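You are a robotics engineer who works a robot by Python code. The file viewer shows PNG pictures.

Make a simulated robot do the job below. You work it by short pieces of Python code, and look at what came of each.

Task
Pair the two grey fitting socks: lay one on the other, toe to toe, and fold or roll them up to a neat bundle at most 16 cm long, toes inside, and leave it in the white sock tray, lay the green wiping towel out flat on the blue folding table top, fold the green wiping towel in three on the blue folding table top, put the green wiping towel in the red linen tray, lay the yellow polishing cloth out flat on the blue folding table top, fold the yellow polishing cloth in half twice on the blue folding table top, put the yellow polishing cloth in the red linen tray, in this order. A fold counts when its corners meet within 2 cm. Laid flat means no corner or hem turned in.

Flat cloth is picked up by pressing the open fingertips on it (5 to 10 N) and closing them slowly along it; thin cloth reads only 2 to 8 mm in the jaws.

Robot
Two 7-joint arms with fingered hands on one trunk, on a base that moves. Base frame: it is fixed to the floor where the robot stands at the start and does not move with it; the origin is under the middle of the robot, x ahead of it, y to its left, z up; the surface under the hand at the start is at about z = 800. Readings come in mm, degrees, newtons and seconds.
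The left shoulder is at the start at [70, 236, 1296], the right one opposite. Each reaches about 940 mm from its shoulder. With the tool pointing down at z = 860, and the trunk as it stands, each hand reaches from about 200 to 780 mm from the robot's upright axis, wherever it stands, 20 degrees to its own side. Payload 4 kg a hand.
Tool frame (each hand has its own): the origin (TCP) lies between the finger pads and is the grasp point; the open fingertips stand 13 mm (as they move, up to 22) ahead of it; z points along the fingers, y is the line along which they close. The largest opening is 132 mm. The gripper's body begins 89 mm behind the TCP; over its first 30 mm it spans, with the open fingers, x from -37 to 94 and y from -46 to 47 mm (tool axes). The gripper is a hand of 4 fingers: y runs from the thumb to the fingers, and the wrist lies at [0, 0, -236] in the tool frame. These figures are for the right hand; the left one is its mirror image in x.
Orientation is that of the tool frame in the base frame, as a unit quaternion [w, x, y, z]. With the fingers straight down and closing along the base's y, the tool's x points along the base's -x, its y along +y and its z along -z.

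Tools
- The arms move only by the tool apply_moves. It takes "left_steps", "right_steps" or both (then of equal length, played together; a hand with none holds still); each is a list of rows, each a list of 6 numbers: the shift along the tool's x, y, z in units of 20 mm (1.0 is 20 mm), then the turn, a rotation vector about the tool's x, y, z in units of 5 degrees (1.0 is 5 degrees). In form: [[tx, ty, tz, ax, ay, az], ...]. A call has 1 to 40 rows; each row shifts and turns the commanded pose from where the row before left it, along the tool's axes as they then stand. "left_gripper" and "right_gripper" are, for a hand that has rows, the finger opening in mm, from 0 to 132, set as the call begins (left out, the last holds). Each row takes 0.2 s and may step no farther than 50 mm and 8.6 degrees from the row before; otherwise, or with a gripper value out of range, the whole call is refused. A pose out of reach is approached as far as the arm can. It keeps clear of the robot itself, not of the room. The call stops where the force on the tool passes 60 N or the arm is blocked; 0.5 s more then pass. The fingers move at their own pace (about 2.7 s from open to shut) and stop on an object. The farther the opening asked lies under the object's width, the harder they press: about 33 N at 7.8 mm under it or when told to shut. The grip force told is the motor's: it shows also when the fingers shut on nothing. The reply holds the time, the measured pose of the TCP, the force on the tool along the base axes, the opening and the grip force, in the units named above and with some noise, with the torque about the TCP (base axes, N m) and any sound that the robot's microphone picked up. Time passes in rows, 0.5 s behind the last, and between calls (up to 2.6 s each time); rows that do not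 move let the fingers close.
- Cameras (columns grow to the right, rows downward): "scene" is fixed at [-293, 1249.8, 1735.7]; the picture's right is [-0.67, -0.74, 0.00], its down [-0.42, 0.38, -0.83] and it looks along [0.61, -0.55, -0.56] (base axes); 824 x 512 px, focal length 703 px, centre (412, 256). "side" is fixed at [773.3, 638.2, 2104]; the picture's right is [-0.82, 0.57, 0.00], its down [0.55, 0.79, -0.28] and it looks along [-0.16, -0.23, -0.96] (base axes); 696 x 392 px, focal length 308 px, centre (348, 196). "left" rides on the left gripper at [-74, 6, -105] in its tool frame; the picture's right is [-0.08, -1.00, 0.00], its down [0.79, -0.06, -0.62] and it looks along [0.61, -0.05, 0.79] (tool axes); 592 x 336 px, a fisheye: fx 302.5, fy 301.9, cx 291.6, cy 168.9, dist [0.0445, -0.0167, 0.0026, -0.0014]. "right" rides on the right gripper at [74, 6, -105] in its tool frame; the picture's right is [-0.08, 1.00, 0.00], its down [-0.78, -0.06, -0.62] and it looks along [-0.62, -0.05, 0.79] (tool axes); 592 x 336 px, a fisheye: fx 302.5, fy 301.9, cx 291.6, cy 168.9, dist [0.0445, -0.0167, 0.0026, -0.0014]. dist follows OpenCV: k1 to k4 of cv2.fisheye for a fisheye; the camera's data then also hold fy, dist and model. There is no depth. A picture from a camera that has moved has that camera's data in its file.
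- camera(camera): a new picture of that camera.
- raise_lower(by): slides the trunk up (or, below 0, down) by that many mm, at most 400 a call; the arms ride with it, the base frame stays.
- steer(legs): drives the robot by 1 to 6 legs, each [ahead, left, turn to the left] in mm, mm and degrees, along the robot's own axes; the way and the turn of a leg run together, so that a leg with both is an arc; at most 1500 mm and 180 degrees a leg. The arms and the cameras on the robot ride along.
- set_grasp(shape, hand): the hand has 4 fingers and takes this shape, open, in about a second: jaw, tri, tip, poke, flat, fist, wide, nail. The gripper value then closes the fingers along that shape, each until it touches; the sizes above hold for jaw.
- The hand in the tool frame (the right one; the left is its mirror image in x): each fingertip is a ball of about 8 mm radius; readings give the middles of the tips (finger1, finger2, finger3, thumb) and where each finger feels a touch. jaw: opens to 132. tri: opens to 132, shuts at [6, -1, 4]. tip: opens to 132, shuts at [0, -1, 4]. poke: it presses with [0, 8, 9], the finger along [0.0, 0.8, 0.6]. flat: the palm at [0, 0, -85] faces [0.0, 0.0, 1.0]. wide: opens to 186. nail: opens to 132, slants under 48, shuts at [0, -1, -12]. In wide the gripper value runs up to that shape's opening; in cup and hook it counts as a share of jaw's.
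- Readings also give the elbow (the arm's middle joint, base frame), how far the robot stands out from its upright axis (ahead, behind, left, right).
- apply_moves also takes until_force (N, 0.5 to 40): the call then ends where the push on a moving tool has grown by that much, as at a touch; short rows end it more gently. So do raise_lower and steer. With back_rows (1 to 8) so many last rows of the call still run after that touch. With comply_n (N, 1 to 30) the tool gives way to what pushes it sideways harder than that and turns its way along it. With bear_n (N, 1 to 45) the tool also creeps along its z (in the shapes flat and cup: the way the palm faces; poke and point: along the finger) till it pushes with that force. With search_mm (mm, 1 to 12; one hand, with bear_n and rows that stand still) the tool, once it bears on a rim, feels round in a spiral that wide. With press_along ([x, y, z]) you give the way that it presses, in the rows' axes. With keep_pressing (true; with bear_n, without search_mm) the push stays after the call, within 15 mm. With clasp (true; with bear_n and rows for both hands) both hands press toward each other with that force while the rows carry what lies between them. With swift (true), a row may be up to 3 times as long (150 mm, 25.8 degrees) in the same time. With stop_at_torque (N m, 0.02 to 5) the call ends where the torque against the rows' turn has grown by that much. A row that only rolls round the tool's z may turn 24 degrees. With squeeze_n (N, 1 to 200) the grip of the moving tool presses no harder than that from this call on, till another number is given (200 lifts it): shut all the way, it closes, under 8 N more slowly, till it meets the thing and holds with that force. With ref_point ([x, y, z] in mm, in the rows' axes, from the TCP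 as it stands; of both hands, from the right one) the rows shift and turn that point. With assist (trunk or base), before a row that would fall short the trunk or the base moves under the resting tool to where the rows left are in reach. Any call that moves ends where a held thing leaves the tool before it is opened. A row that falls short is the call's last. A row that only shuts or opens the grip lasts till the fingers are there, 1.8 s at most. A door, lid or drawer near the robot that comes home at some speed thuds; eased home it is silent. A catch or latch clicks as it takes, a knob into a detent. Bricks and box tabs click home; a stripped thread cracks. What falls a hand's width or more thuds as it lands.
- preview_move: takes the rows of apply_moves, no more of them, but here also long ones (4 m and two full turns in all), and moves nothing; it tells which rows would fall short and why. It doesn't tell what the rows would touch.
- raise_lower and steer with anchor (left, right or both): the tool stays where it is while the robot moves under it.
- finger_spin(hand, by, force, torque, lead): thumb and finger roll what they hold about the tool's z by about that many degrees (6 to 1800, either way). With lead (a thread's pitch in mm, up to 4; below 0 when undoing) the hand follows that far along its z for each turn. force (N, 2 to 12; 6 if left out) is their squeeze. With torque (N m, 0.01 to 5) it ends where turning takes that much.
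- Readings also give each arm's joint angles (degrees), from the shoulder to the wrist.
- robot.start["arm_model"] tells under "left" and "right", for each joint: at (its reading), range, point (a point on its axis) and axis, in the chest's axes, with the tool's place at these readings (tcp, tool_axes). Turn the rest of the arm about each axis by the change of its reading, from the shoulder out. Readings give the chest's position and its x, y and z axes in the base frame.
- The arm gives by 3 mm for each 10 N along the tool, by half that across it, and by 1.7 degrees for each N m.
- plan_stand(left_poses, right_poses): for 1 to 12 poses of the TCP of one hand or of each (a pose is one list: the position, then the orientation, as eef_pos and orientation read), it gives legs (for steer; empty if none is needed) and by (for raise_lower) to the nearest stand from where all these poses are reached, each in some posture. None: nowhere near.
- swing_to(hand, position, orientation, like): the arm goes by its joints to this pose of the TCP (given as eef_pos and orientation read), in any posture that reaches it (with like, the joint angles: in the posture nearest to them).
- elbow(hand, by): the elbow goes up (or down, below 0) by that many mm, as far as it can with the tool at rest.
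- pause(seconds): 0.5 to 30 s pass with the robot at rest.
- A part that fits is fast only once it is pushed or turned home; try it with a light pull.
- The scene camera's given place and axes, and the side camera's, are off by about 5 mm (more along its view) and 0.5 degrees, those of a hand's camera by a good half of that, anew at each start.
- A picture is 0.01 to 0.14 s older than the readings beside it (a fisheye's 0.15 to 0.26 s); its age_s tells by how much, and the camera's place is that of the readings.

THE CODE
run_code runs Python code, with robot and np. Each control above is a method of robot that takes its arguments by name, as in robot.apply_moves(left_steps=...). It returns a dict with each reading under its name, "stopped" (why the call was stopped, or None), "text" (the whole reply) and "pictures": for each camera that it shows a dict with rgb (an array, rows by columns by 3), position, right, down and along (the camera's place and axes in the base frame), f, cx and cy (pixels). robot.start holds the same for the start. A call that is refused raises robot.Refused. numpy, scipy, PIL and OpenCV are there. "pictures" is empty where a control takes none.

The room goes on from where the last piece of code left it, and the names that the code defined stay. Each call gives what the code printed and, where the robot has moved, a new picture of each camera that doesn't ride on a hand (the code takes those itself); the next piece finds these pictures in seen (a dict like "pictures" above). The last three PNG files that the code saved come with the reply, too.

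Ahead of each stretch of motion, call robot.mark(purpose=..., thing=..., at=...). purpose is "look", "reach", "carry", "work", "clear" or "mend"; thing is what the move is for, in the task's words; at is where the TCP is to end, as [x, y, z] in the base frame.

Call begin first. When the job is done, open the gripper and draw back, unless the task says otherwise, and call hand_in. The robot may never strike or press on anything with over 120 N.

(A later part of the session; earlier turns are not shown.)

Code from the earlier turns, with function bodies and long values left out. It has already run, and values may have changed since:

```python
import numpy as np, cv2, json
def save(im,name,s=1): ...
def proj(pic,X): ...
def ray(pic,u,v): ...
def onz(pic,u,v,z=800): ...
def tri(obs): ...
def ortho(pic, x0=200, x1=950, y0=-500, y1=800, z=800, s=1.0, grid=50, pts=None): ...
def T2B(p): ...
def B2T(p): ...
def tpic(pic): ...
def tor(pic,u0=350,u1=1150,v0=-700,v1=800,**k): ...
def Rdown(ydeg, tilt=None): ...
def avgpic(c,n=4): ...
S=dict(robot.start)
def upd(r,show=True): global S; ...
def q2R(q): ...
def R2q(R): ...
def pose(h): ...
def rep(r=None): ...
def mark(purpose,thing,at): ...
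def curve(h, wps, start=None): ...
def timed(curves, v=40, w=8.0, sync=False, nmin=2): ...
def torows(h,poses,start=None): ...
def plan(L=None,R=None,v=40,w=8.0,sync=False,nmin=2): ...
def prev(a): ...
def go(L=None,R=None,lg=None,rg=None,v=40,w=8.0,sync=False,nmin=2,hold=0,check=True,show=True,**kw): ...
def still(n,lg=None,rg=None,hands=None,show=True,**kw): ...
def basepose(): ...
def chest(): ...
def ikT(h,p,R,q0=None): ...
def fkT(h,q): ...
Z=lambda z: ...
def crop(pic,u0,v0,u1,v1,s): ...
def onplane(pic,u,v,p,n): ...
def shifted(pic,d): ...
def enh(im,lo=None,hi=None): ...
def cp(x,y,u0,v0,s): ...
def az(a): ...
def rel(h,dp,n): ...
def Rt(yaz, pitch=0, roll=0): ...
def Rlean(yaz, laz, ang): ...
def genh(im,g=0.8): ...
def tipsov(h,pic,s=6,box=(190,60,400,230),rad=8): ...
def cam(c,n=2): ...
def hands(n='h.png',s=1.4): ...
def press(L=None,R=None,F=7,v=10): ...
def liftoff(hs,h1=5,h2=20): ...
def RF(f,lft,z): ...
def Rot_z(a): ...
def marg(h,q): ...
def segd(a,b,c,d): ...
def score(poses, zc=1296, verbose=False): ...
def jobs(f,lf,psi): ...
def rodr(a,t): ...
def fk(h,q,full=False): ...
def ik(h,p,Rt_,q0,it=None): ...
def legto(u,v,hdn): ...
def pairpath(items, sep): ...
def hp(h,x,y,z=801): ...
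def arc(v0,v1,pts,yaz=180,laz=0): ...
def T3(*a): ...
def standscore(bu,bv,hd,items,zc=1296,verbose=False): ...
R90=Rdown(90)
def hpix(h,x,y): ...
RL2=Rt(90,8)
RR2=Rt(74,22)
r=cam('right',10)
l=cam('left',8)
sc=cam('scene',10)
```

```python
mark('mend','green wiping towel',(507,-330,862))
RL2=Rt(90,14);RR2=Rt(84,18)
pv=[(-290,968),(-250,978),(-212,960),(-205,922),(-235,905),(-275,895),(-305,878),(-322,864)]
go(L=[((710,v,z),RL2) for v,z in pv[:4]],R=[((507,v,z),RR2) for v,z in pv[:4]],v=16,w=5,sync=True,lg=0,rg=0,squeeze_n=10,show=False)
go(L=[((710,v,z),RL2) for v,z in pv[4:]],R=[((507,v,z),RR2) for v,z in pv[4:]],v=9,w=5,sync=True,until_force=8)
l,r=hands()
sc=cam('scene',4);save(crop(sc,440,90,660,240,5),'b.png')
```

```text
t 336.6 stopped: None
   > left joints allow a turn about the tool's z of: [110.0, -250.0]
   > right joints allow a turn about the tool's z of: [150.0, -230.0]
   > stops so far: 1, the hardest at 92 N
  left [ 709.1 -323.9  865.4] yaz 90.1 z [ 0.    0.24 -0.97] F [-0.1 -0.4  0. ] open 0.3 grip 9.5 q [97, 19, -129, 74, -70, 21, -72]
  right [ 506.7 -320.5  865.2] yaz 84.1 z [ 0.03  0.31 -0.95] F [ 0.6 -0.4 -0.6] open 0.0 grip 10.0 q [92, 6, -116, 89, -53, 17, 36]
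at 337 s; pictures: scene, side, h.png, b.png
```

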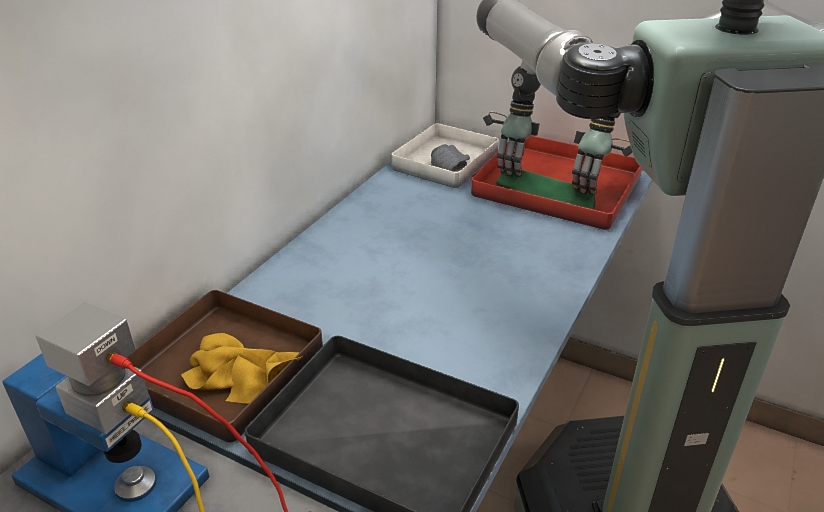

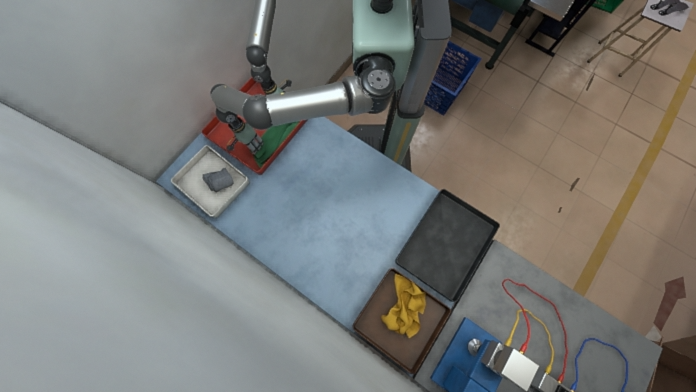

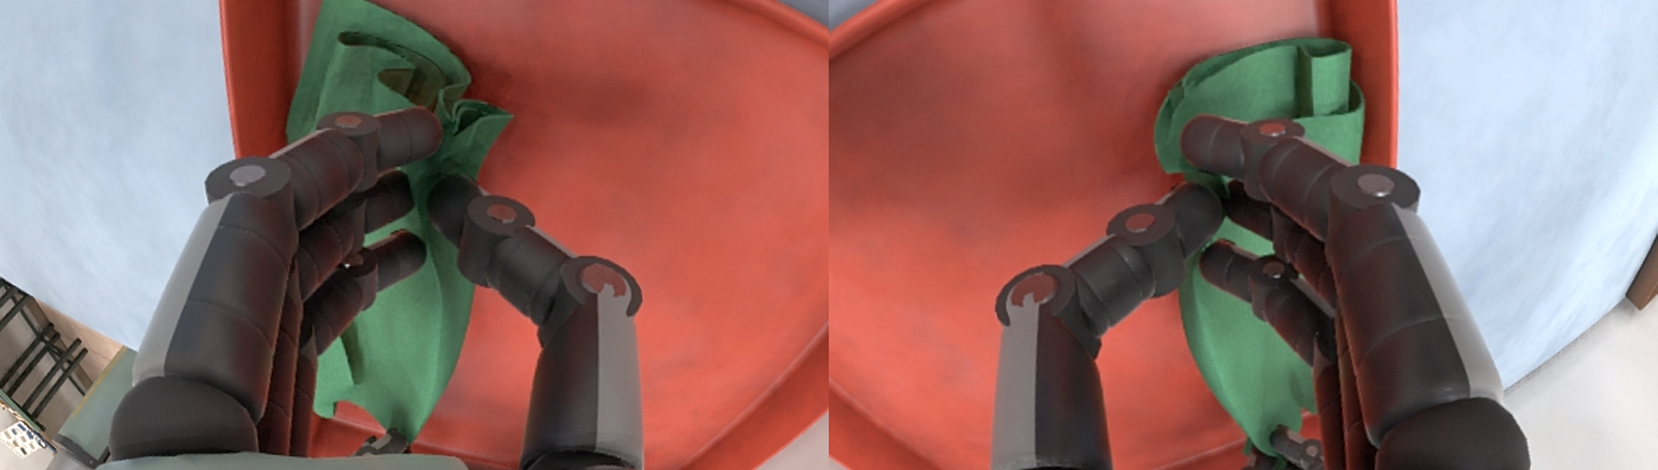

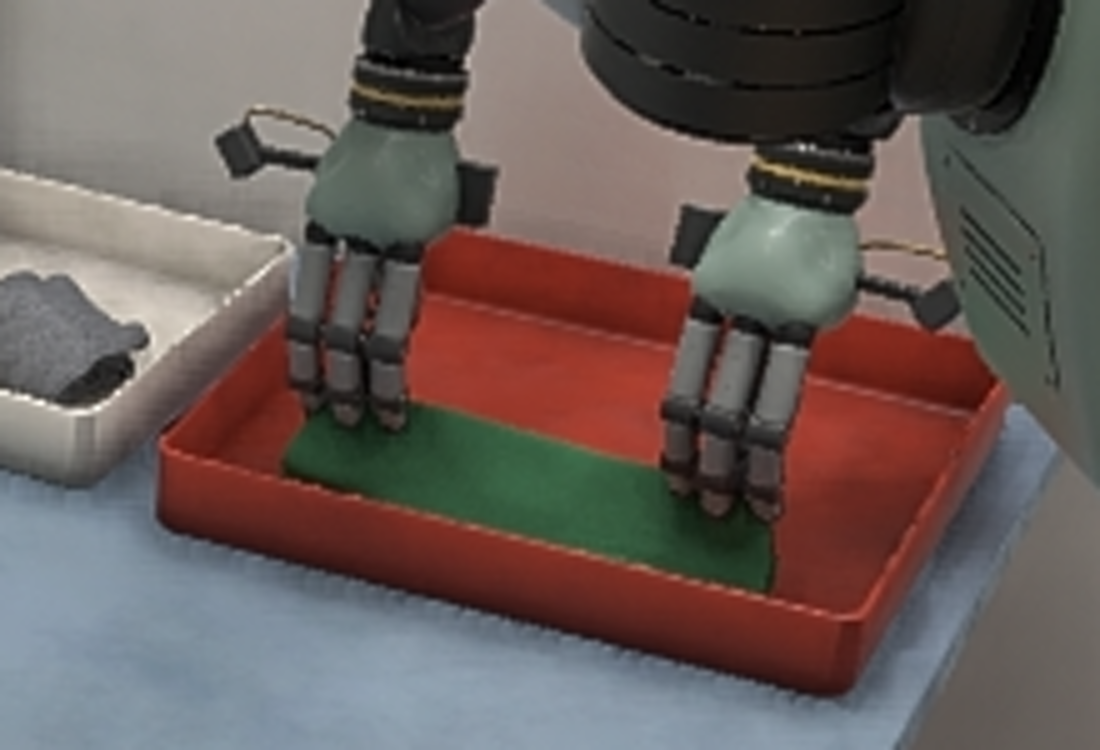

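```python
r=cam('right',10);l=cam('left',8);sd=cam('side',8)
save(genh(crop(r,210,10,410,335,4),0.55),'a.png')
save(genh(crop(l,185,0,385,325,4),0.55),'b.png')
save(genh(tor(sd,400,830,-500,-200,s=2.4,z=820),0.7),'c.png')
print(S['right_fingertips'],S['left_fingertips'])
```

```text
[[22.6, -4.4, 2.3], [0.3, 5.4, 7.0], [-23.7, -4.7, 2.5], [-0.2, -11.5, 1.3]] [[-23.0, 0.2, 4.3], [0.7, 3.9, 7.3], [23.1, -1.0, 5.0], [-0.2, -14.8, 3.6]]
at 337 s; pictures: a.png, b.png, c.png
```

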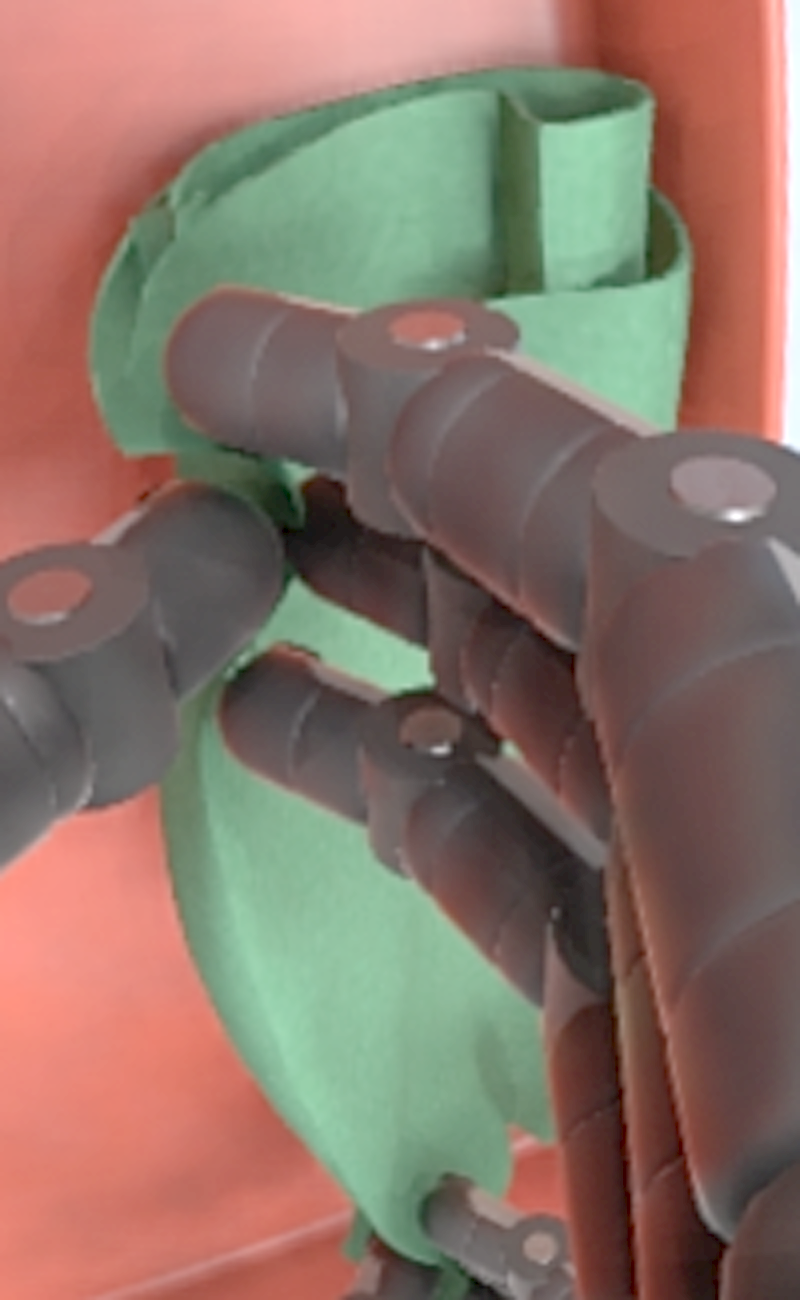

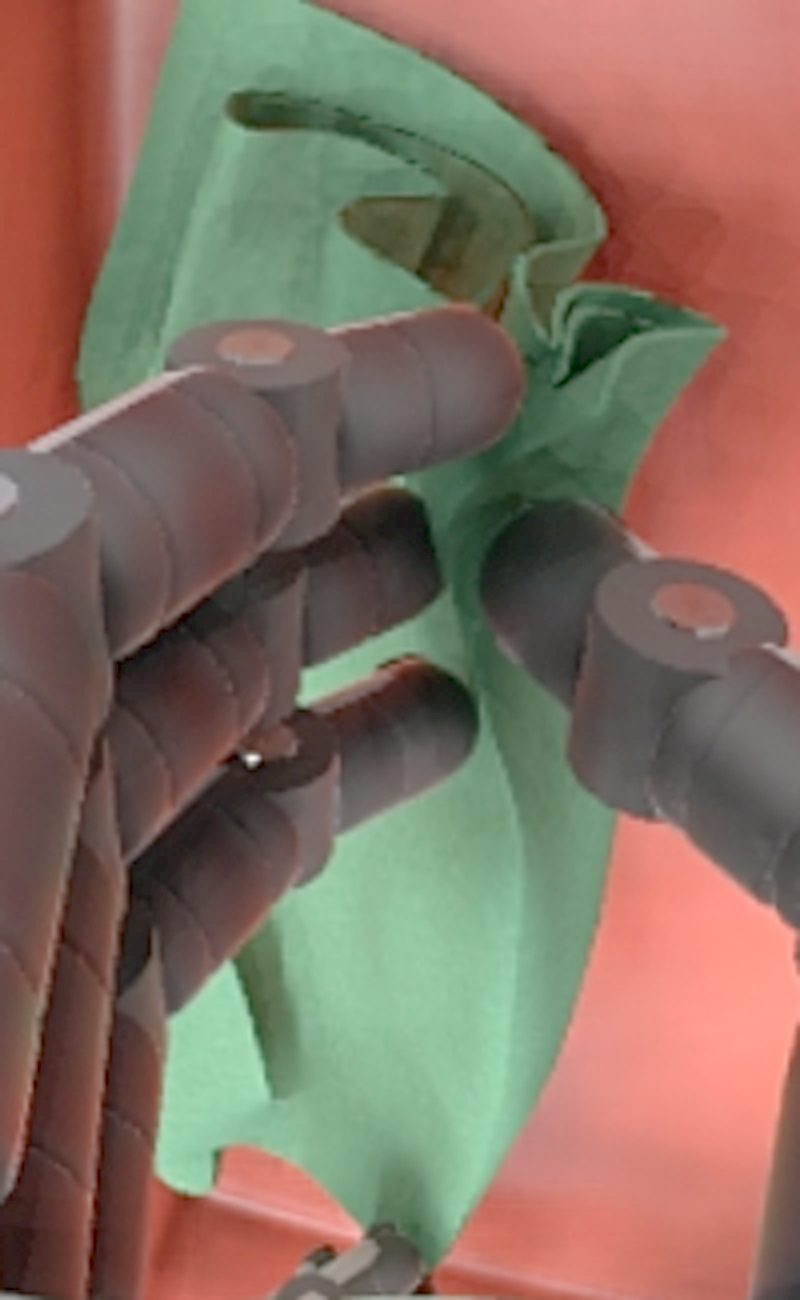

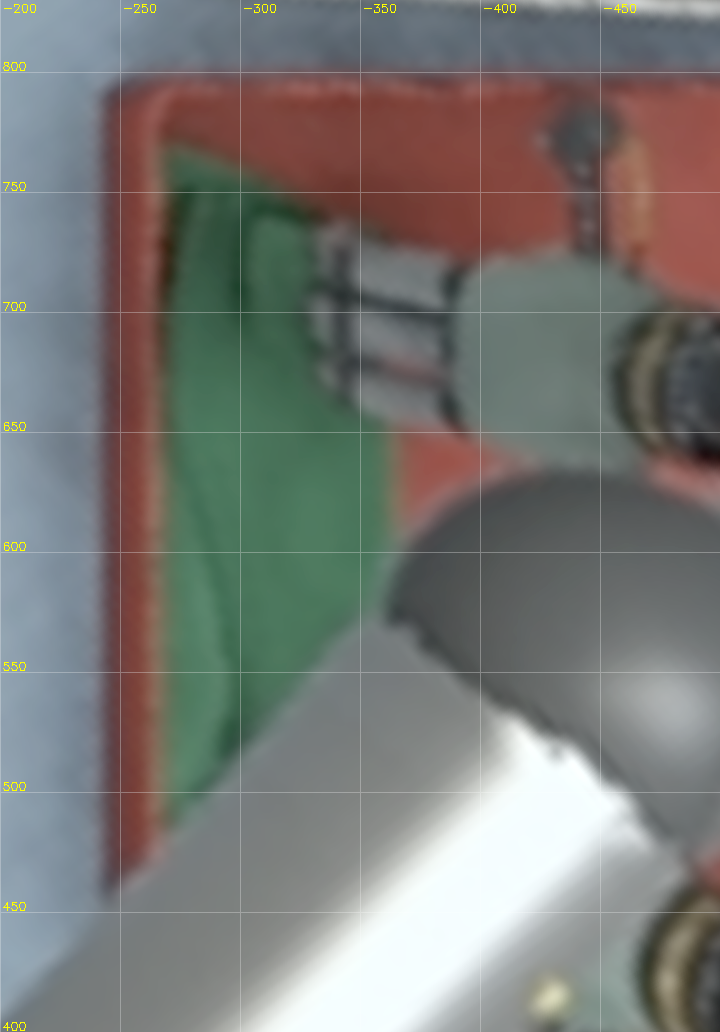

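```python
mark('mend','green wiping towel',(507,-320,832))
go(L=[((709,-340,838),Rt(90,4))],R=[((507,-320,834),R90)],v=8,w=4,sync=True,until_force=5)
still(6,rg=32,show=False)
go(R=[((507,-324,872),R90)],v=14,hold=1)
r=cam('right',8);l=cam('left',6);sd=cam('side',8)
save(genh(crop(r,170,10,450,335,3.5),0.55),'a.png')
save(genh(crop(l,120,0,400,325,3.5),0.55),'b.png')
save(genh(tor(sd,400,830,-500,-200,s=2.4,z=812),0.7),'c.png')
```

```text
t 338.4 stopped: None
   > left joints allow a turn about the tool's z of: [110.0, -250.0]
   > right joints allow a turn about the tool's z of: [140.0, -230.0]
   > stops so far: 1, the hardest at 92 N
  left [ 709.1 -338.9  838. ] yaz 89.9 z [-0.    0.07 -1.  ] F [0.3 1.1 0.5] open 0.3 grip 9.8 q [93, 26, -124, 79, -62, 10, -71]
  right [ 507.8 -321.8  835.2] yaz 89.7 z [ 0.   -0.01 -1.  ] F [-0.2 -0.5  0.6] open 0.0 grip 10.7 q [94, -6, -122, 90, -57, 3, 42]
t 341.5 stopped: None
   > right joints allow a turn about the tool's z of: [140.0, -170.0]
   > stops so far: 1, the hardest at 92 N
  left [ 709.4 -338.9  837.9] yaz 90.0 z [-0.    0.07 -1.  ] F [-0.3  0.1 -0.5] open 0.3 grip 10.3 q [93, 26, -124, 79, -62, 10, -71]
  right [ 508.1 -324.2  871.4] yaz 90.4 z [-0.  0. -1.] F [-0.2 -0.3  0.1] open 31.0 grip 0.1 q [98, -4, -119, 93, -60, 6, 42]
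at 342 s; pictures: scene, side, a.png, b.png, c.png
```

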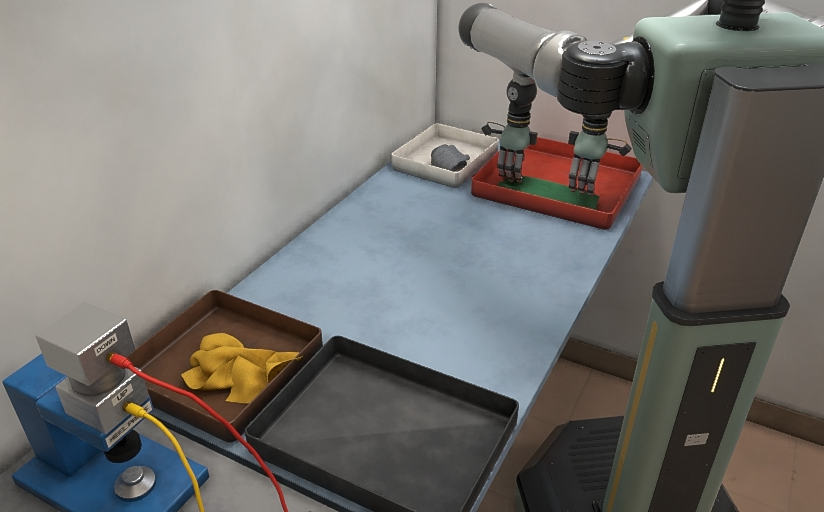

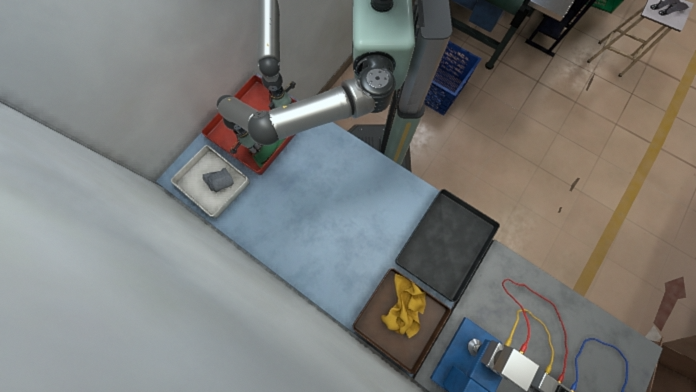

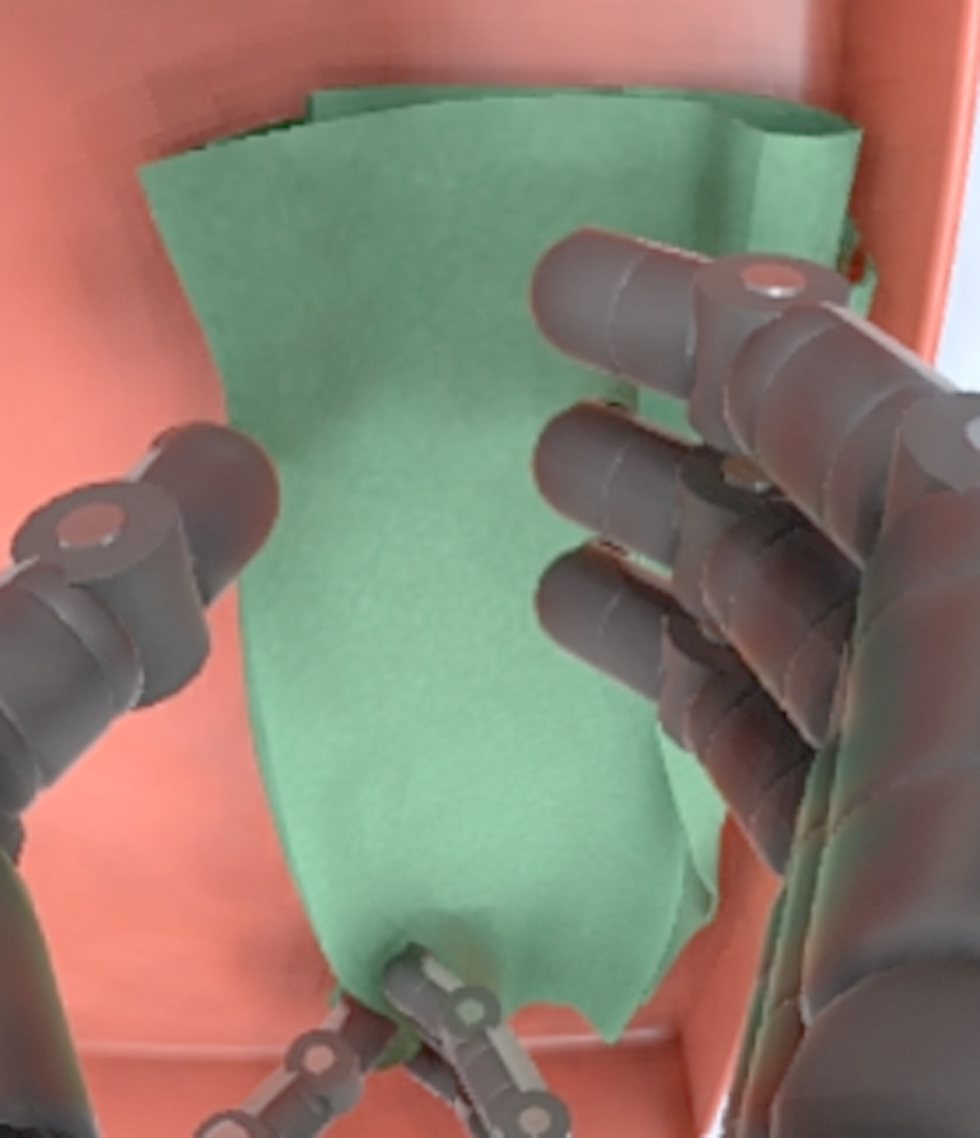

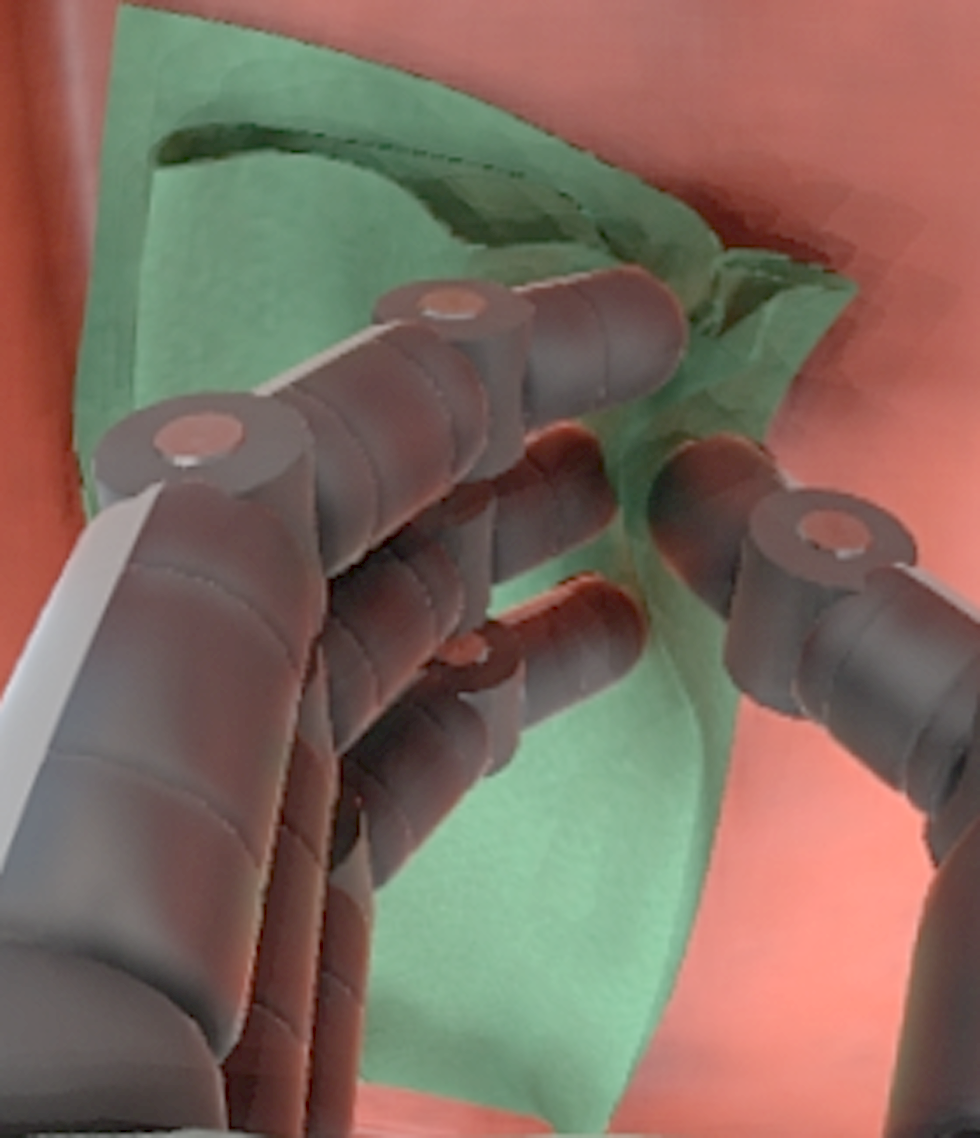

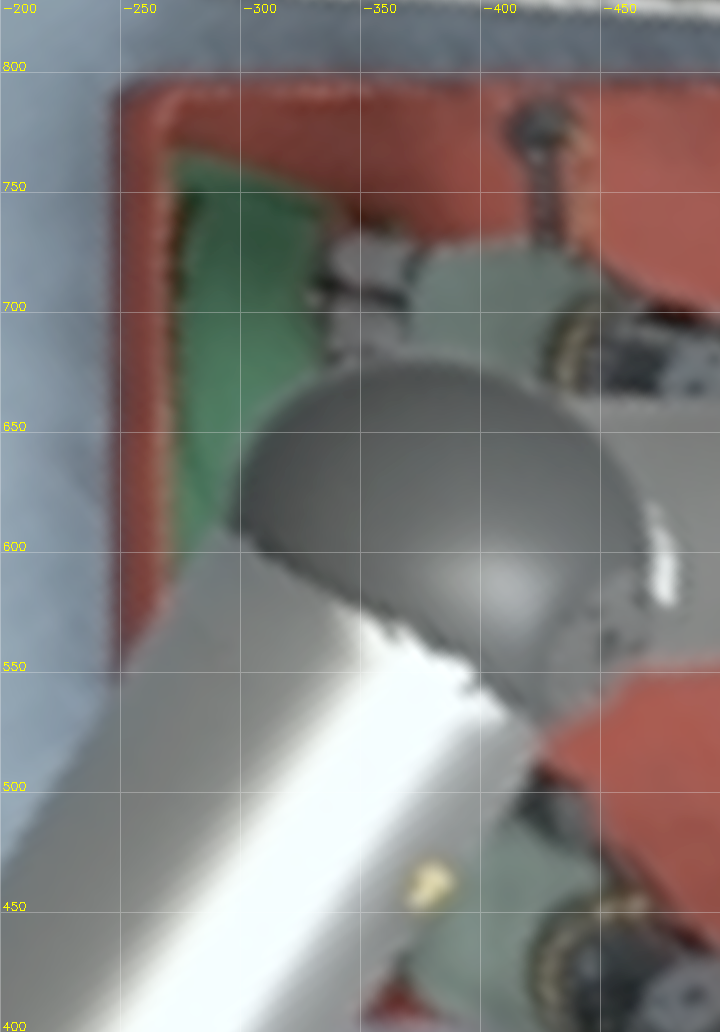

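```python
f=lambda x,y,z: np.round(onz(tpic(r),*cp(x,y,170,10,3.5),z),1)
print('fold edge',f(140,170,808),f(225,400,810),f(245,700,812),'inner corner',f(310,92,806),'top edge',f(620,95,808),'hump',f(740,120,818),'loop',f(860,130,815),'bottom corner',f(850,220,812),f(872,272,825))
g=lambda x,y,z: np.round(onz(tpic(l),*cp(x,y,120,0,3.5),z),1)
print('L bottom corner',g(117,3,805),'L crest',g(152,160,810),'L crease',g(858,287,825))
save(genh(tor(r,440,780,-420,-230,s=3.2,z=808),0.6),'a.png')
save(genh(crop(r,370,20,440,110,11),0.55),'b.png')
```

```text
fold edge [ 483.  -368.6  808. ] [ 527.6 -361.1  810. ] [ 603.4 -370.8  812. ] inner corner [ 473.5 -338.8  806. ] top edge [ 476.8 -289.   808. ] hump [ 478.7 -271.6  818. ] loop [ 480.9 -250.2  815. ] bottom corner [ 497.9 -249.1  812. ] [ 502.1 -249.5  825. ]
L bottom corner [ 764.7 -267.6  805. ] L crest [ 743.2 -273.6  810. ] L crease [ 738.1 -367.5  825. ]
at 342 s; pictures: a.png, b.png
```

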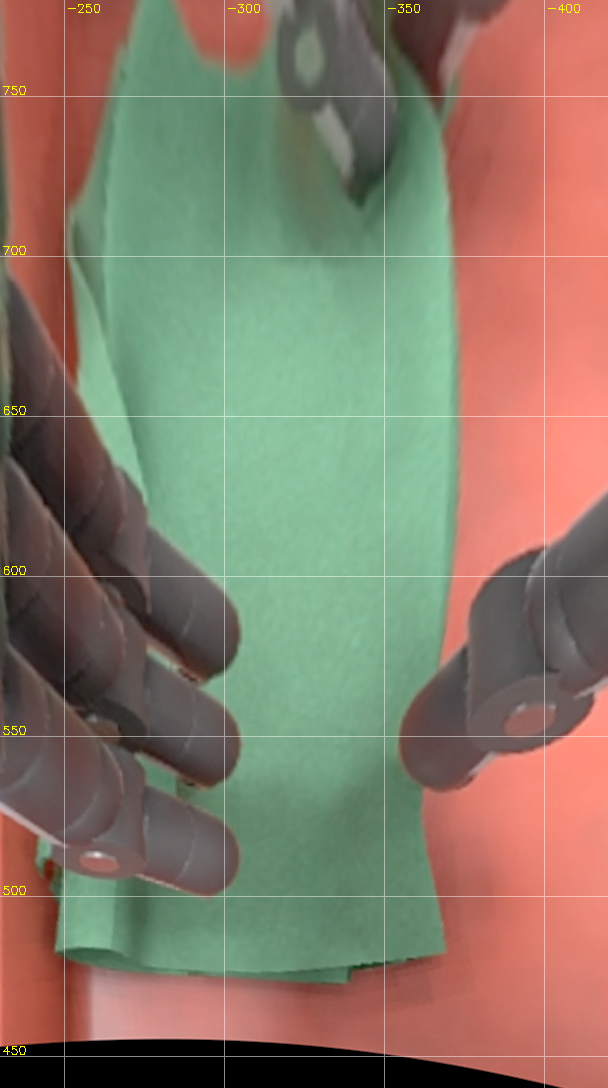

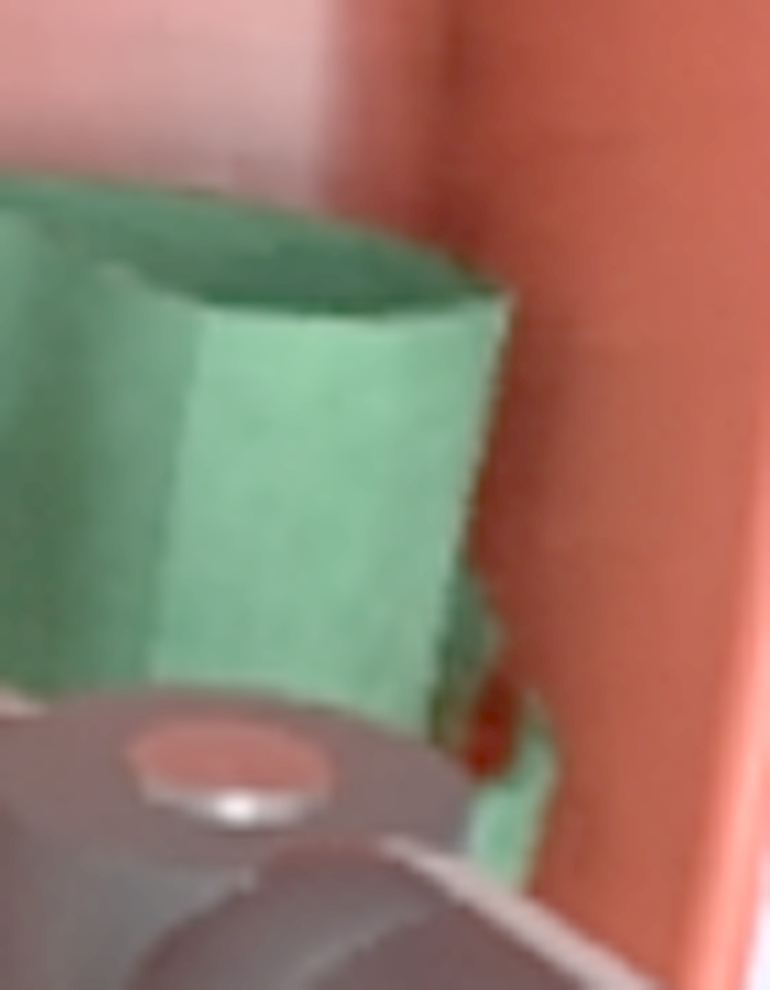

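```python
mark('mend','green wiping towel',(516,-355,820))
go(R=[((513,-345,868),Rdown(140)),((516,-355,842),Rdown(180))],rg=36,v=14,w=8)
r=cam('right',4)
save(genh(r['rgb'],0.6),'a.png',2)
save(genh(tor(r,440,640,-420,-260,s=4,z=808,pts=[(490,-355),(545,-355)]),0.6),'b.png')
```

```text
t 344.4 stopped: None
   > right joints allow a turn about the tool's z of: [240.0, -130.0]
   > stops so far: 1, the hardest at 92 N
  left [ 709.5 -338.9  838. ] yaz 90.0 z [-0.    0.07 -1.  ] F [-0.5  0.4  0.4] open 0.3 grip 9.4 q [94, 26, -124, 80, -62, 10, -71]
  right [ 514.6 -354.3  842.1] yaz 179.8 z [-0.01 -0.   -1.  ] F [ 1.1  0.1 -0.1] open 34.7 grip 0.0 q [100, -7, -129, 88, -50, 11, -49]
at 345 s; pictures: scene, side, a.png, b.png
```

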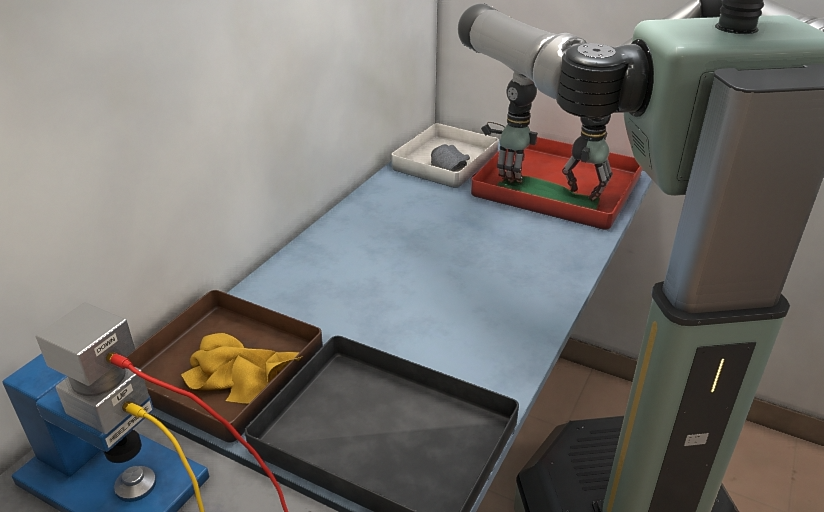

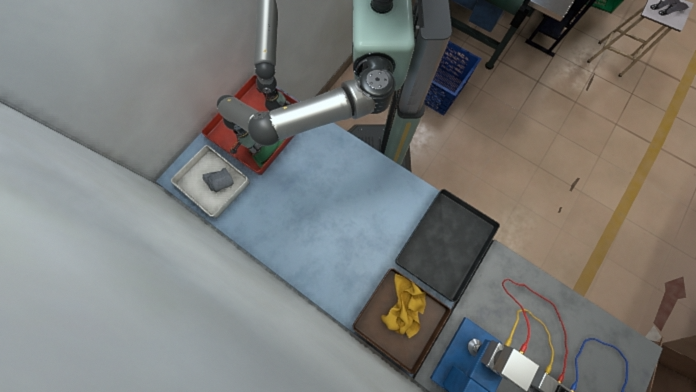

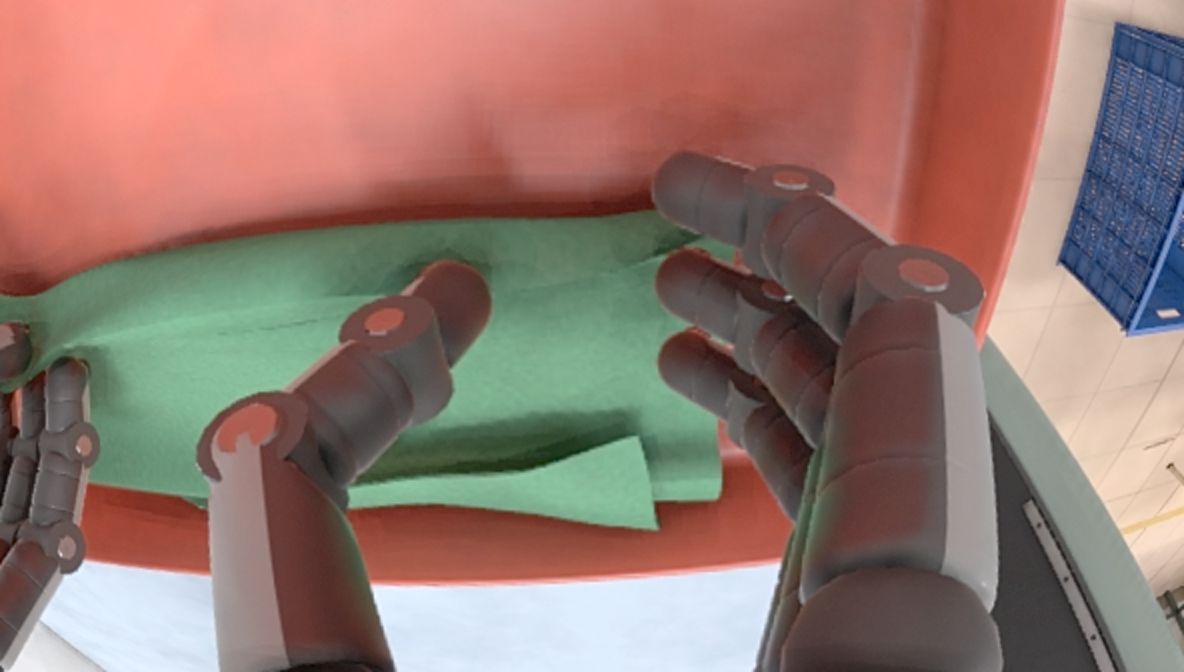

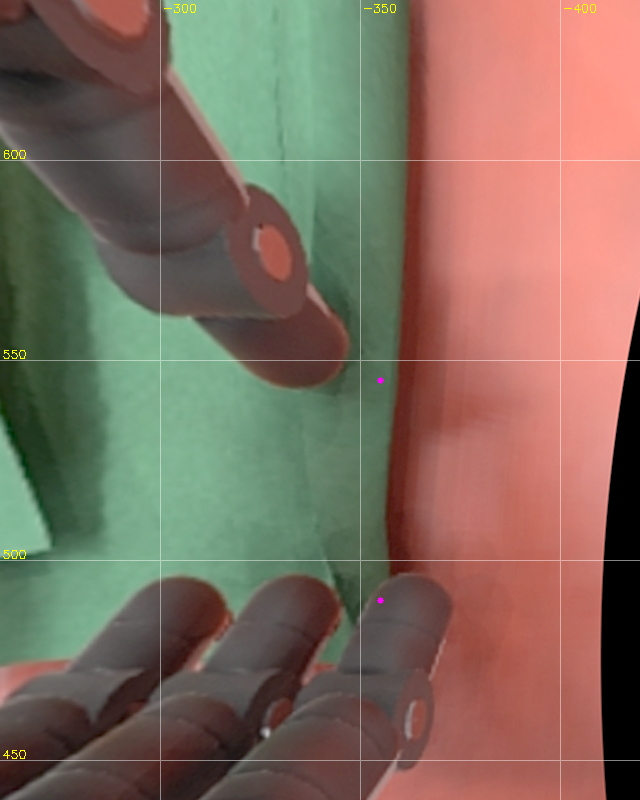

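```python
c0=np.array([434,-318,976.])
for z in (808,814,820,826,832):
    old=[c0+(np.array(p)-c0)*(976-z)/(976-p[2]) for p in [(483,-368.6,808),(527.6,-361.1,810)]]
    new=[onz(tpic(r),x/2,y/2,z) for x,y in [(690,247),(620,267),(520,290),(300,303)]]
    print(z,np.round([o[:2] for o in old]).tolist(),np.round([o[:2] for o in new]).tolist())
print('foot',[np.round(onz(tpic(r),x/2,y/2,806)) for x,y in [(650,211),(520,218),(300,230)]])
print('flap corner',[np.round(onz(tpic(r),638/2,436/2,z)) for z in (815,825,835)])
save(genh(crop(r,230,80,400,190,7),0.5),'a.png')
l=cam('left',6);save(genh(crop(l,150,150,400,336,5),0.55),'b.png')
```

```text
808 [[483.0, -369.0], [529.0, -362.0]] [[487.0, -345.0], [506.0, -340.0], [534.0, -335.0], [602.0, -337.0]]
814 [[481.0, -367.0], [525.0, -360.0]] [[488.0, -349.0], [506.0, -344.0], [533.0, -339.0], [598.0, -341.0]]
820 [[480.0, -365.0], [522.0, -359.0]] [[489.0, -352.0], [506.0, -347.0], [532.0, -343.0], [594.0, -345.0]]
826 [[478.0, -363.0], [519.0, -357.0]] [[489.0, -355.0], [506.0, -351.0], [531.0, -347.0], [590.0, -349.0]]
832 [[476.0, -361.0], [515.0, -355.0]] [[490.0, -359.0], [506.0, -355.0], [530.0, -351.0], [586.0, -352.0]]
foot [array([ 497., -356.,  806.]), array([ 531., -356.,  806.]), array([ 594., -360.,  806.])]
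flap corner [array([ 503., -279.,  815.]), array([ 503., -290.,  825.]), array([ 504., -301.,  835.])]
at 345 s; pictures: a.png, b.png
```

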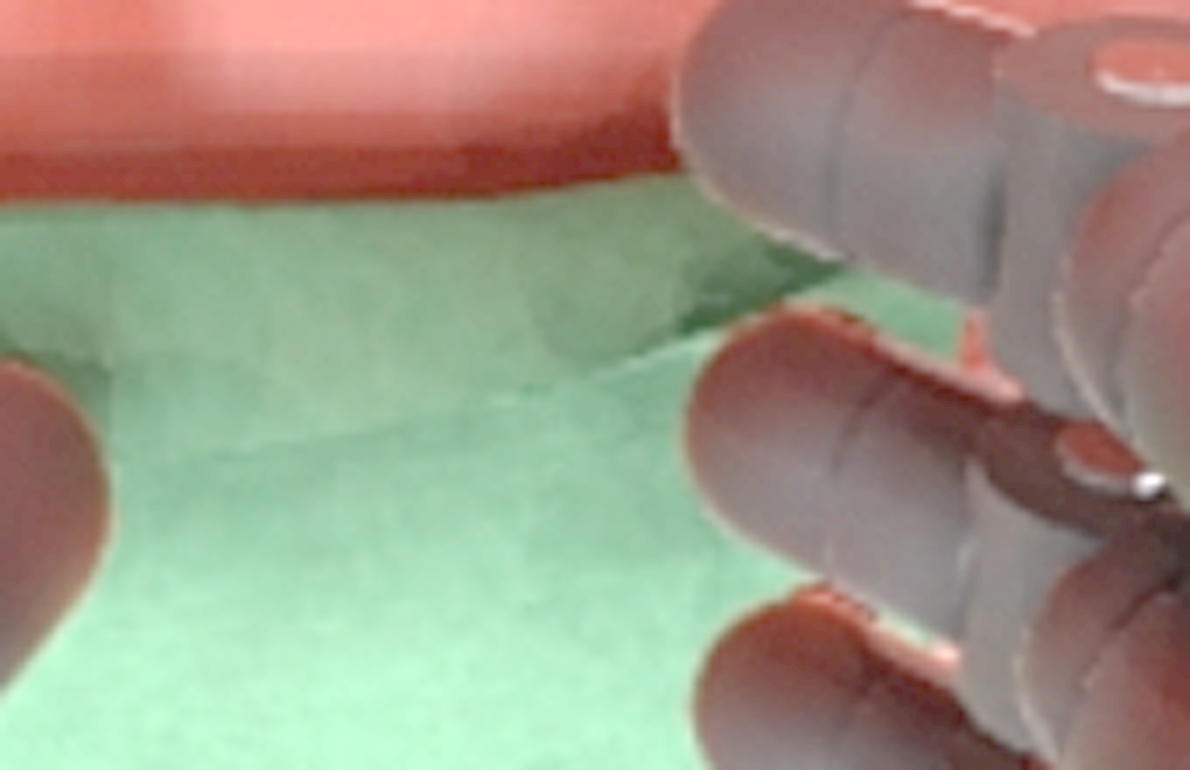

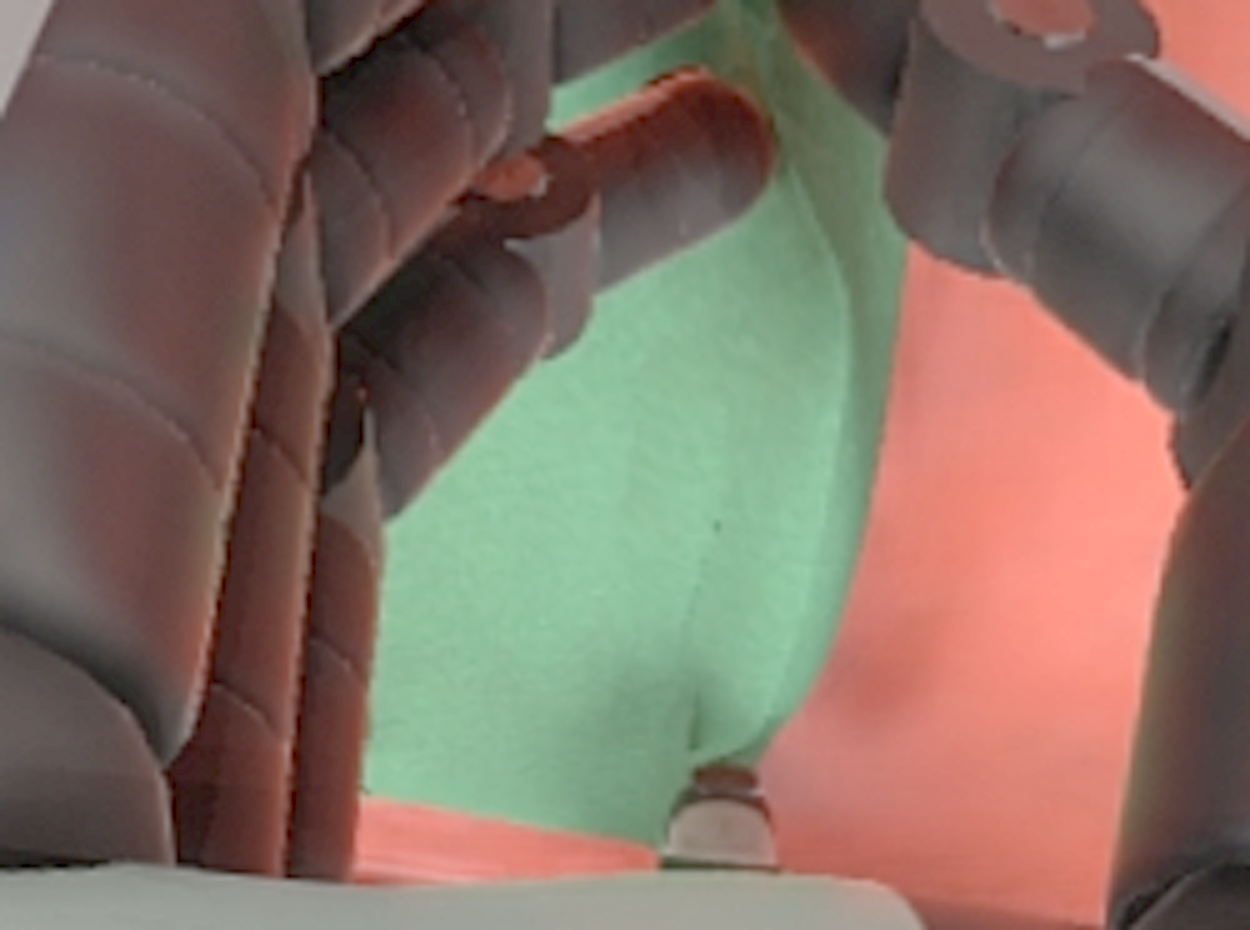

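```python
mark('mend','green wiping towel',(510,-350,826))
go(R=[((514,-352,862),Rdown(160)),((510,-350,862),Rdown(105)),((510,-350,848),Rdown(96)),((510,-350,826),Rdown(96))],v=12,w=8,show=False)
r=cam('right',2);a=r['rgb']
still(8,rg=0,squeeze_n=7)
r=cam('right',4)
save(genh(np.hstack([a[:,130:450],r['rgb'][:,130:450]]),0.6),'a.png',2.6)
```

```text
t 350.1 stopped: None
   > left_mean force: [-0.18, -0.12, -0.06]
   > right_mean force: [0.04, 0.1, 0.54]
   > right joints allow a turn about the tool's z of: [150.0, -220.0]
   > stops so far: 1, the hardest at 92 N
  left [ 709.2 -338.9  837.9] yaz 89.9 z [-0.01  0.07 -1.  ] F [-0.3  0.3 -0.1] open 0.3 grip 9.9 q [94, 26, -124, 80, -62, 10, -71]
  right [ 510.6 -349.6  827.8] yaz 96.1 z [ 0. -0. -1.] F [0.8 0.9 1.7] open 0.0 grip 7.3 q [88, -1, -116, 86, -64, 0, 26]
at 350 s; pictures: scene, side, a.png
```

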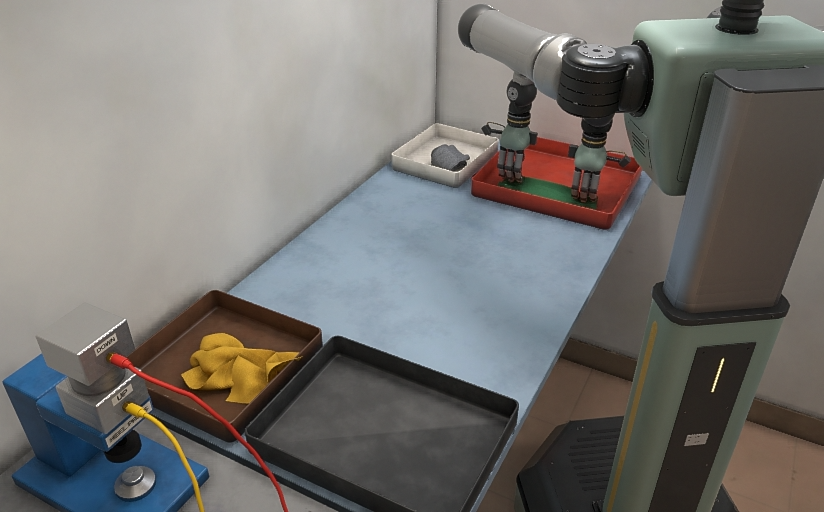

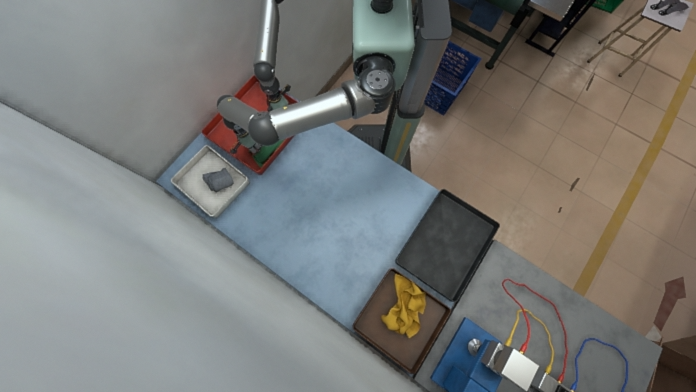

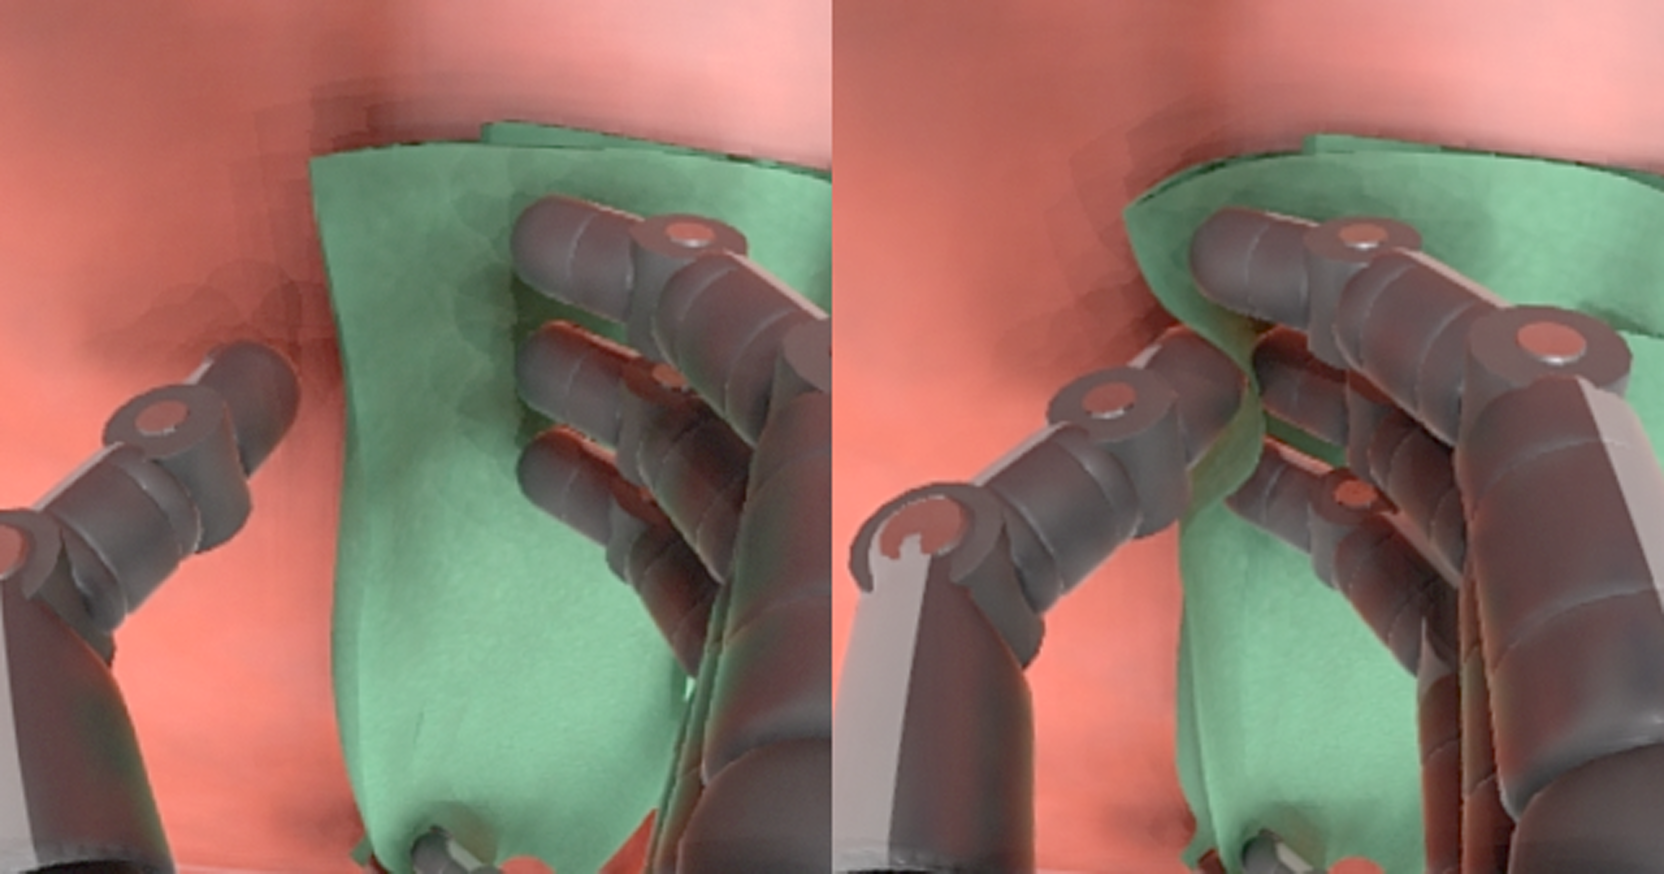

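```python
still(1,rg=0,squeeze_n=10,show=False)
still(1,lg=0,squeeze_n=4,show=False)
mark('mend','green wiping towel',(709,-200,900))
go(L=[((709,-335,870),R90),((709,-300,900),R90),((709,-250,898),R90),((709,-195,893),R90)],R=[((509,-340,868),R90),((508,-300,900),R90),((508,-250,898),R90),((508,-195,893),R90)],v=12,sync=True,until_force=10)
l,r=hands()
sc=cam('scene',4);save(crop(sc,420,90,660,260,4.5),'b.png')
```

```text
t 359.9 stopped: None
   > left joints allow a turn about the tool's z of: [100.0, -240.0]
   > right joints allow a turn about the tool's z of: [120.0, -140.0]
   > stops so far: 1, the hardest at 92 N
  left [ 709.  -194.8  893. ] yaz 89.8 z [ 0. -0. -1.] F [-2.8 -0.5  0.1] open 0.1 grip 3.8 q [103, 54, -123, 114, -66, -3, -68]
  right [ 507.8 -195.   892.4] yaz 90.1 z [ 0.  0. -1.] F [ 3.3 -1.  -0.6] open 0.0 grip 9.5 q [93, -14, -108, 98, -71, 0, 57]
at 360 s; pictures: scene, side, h.png, b.png
```

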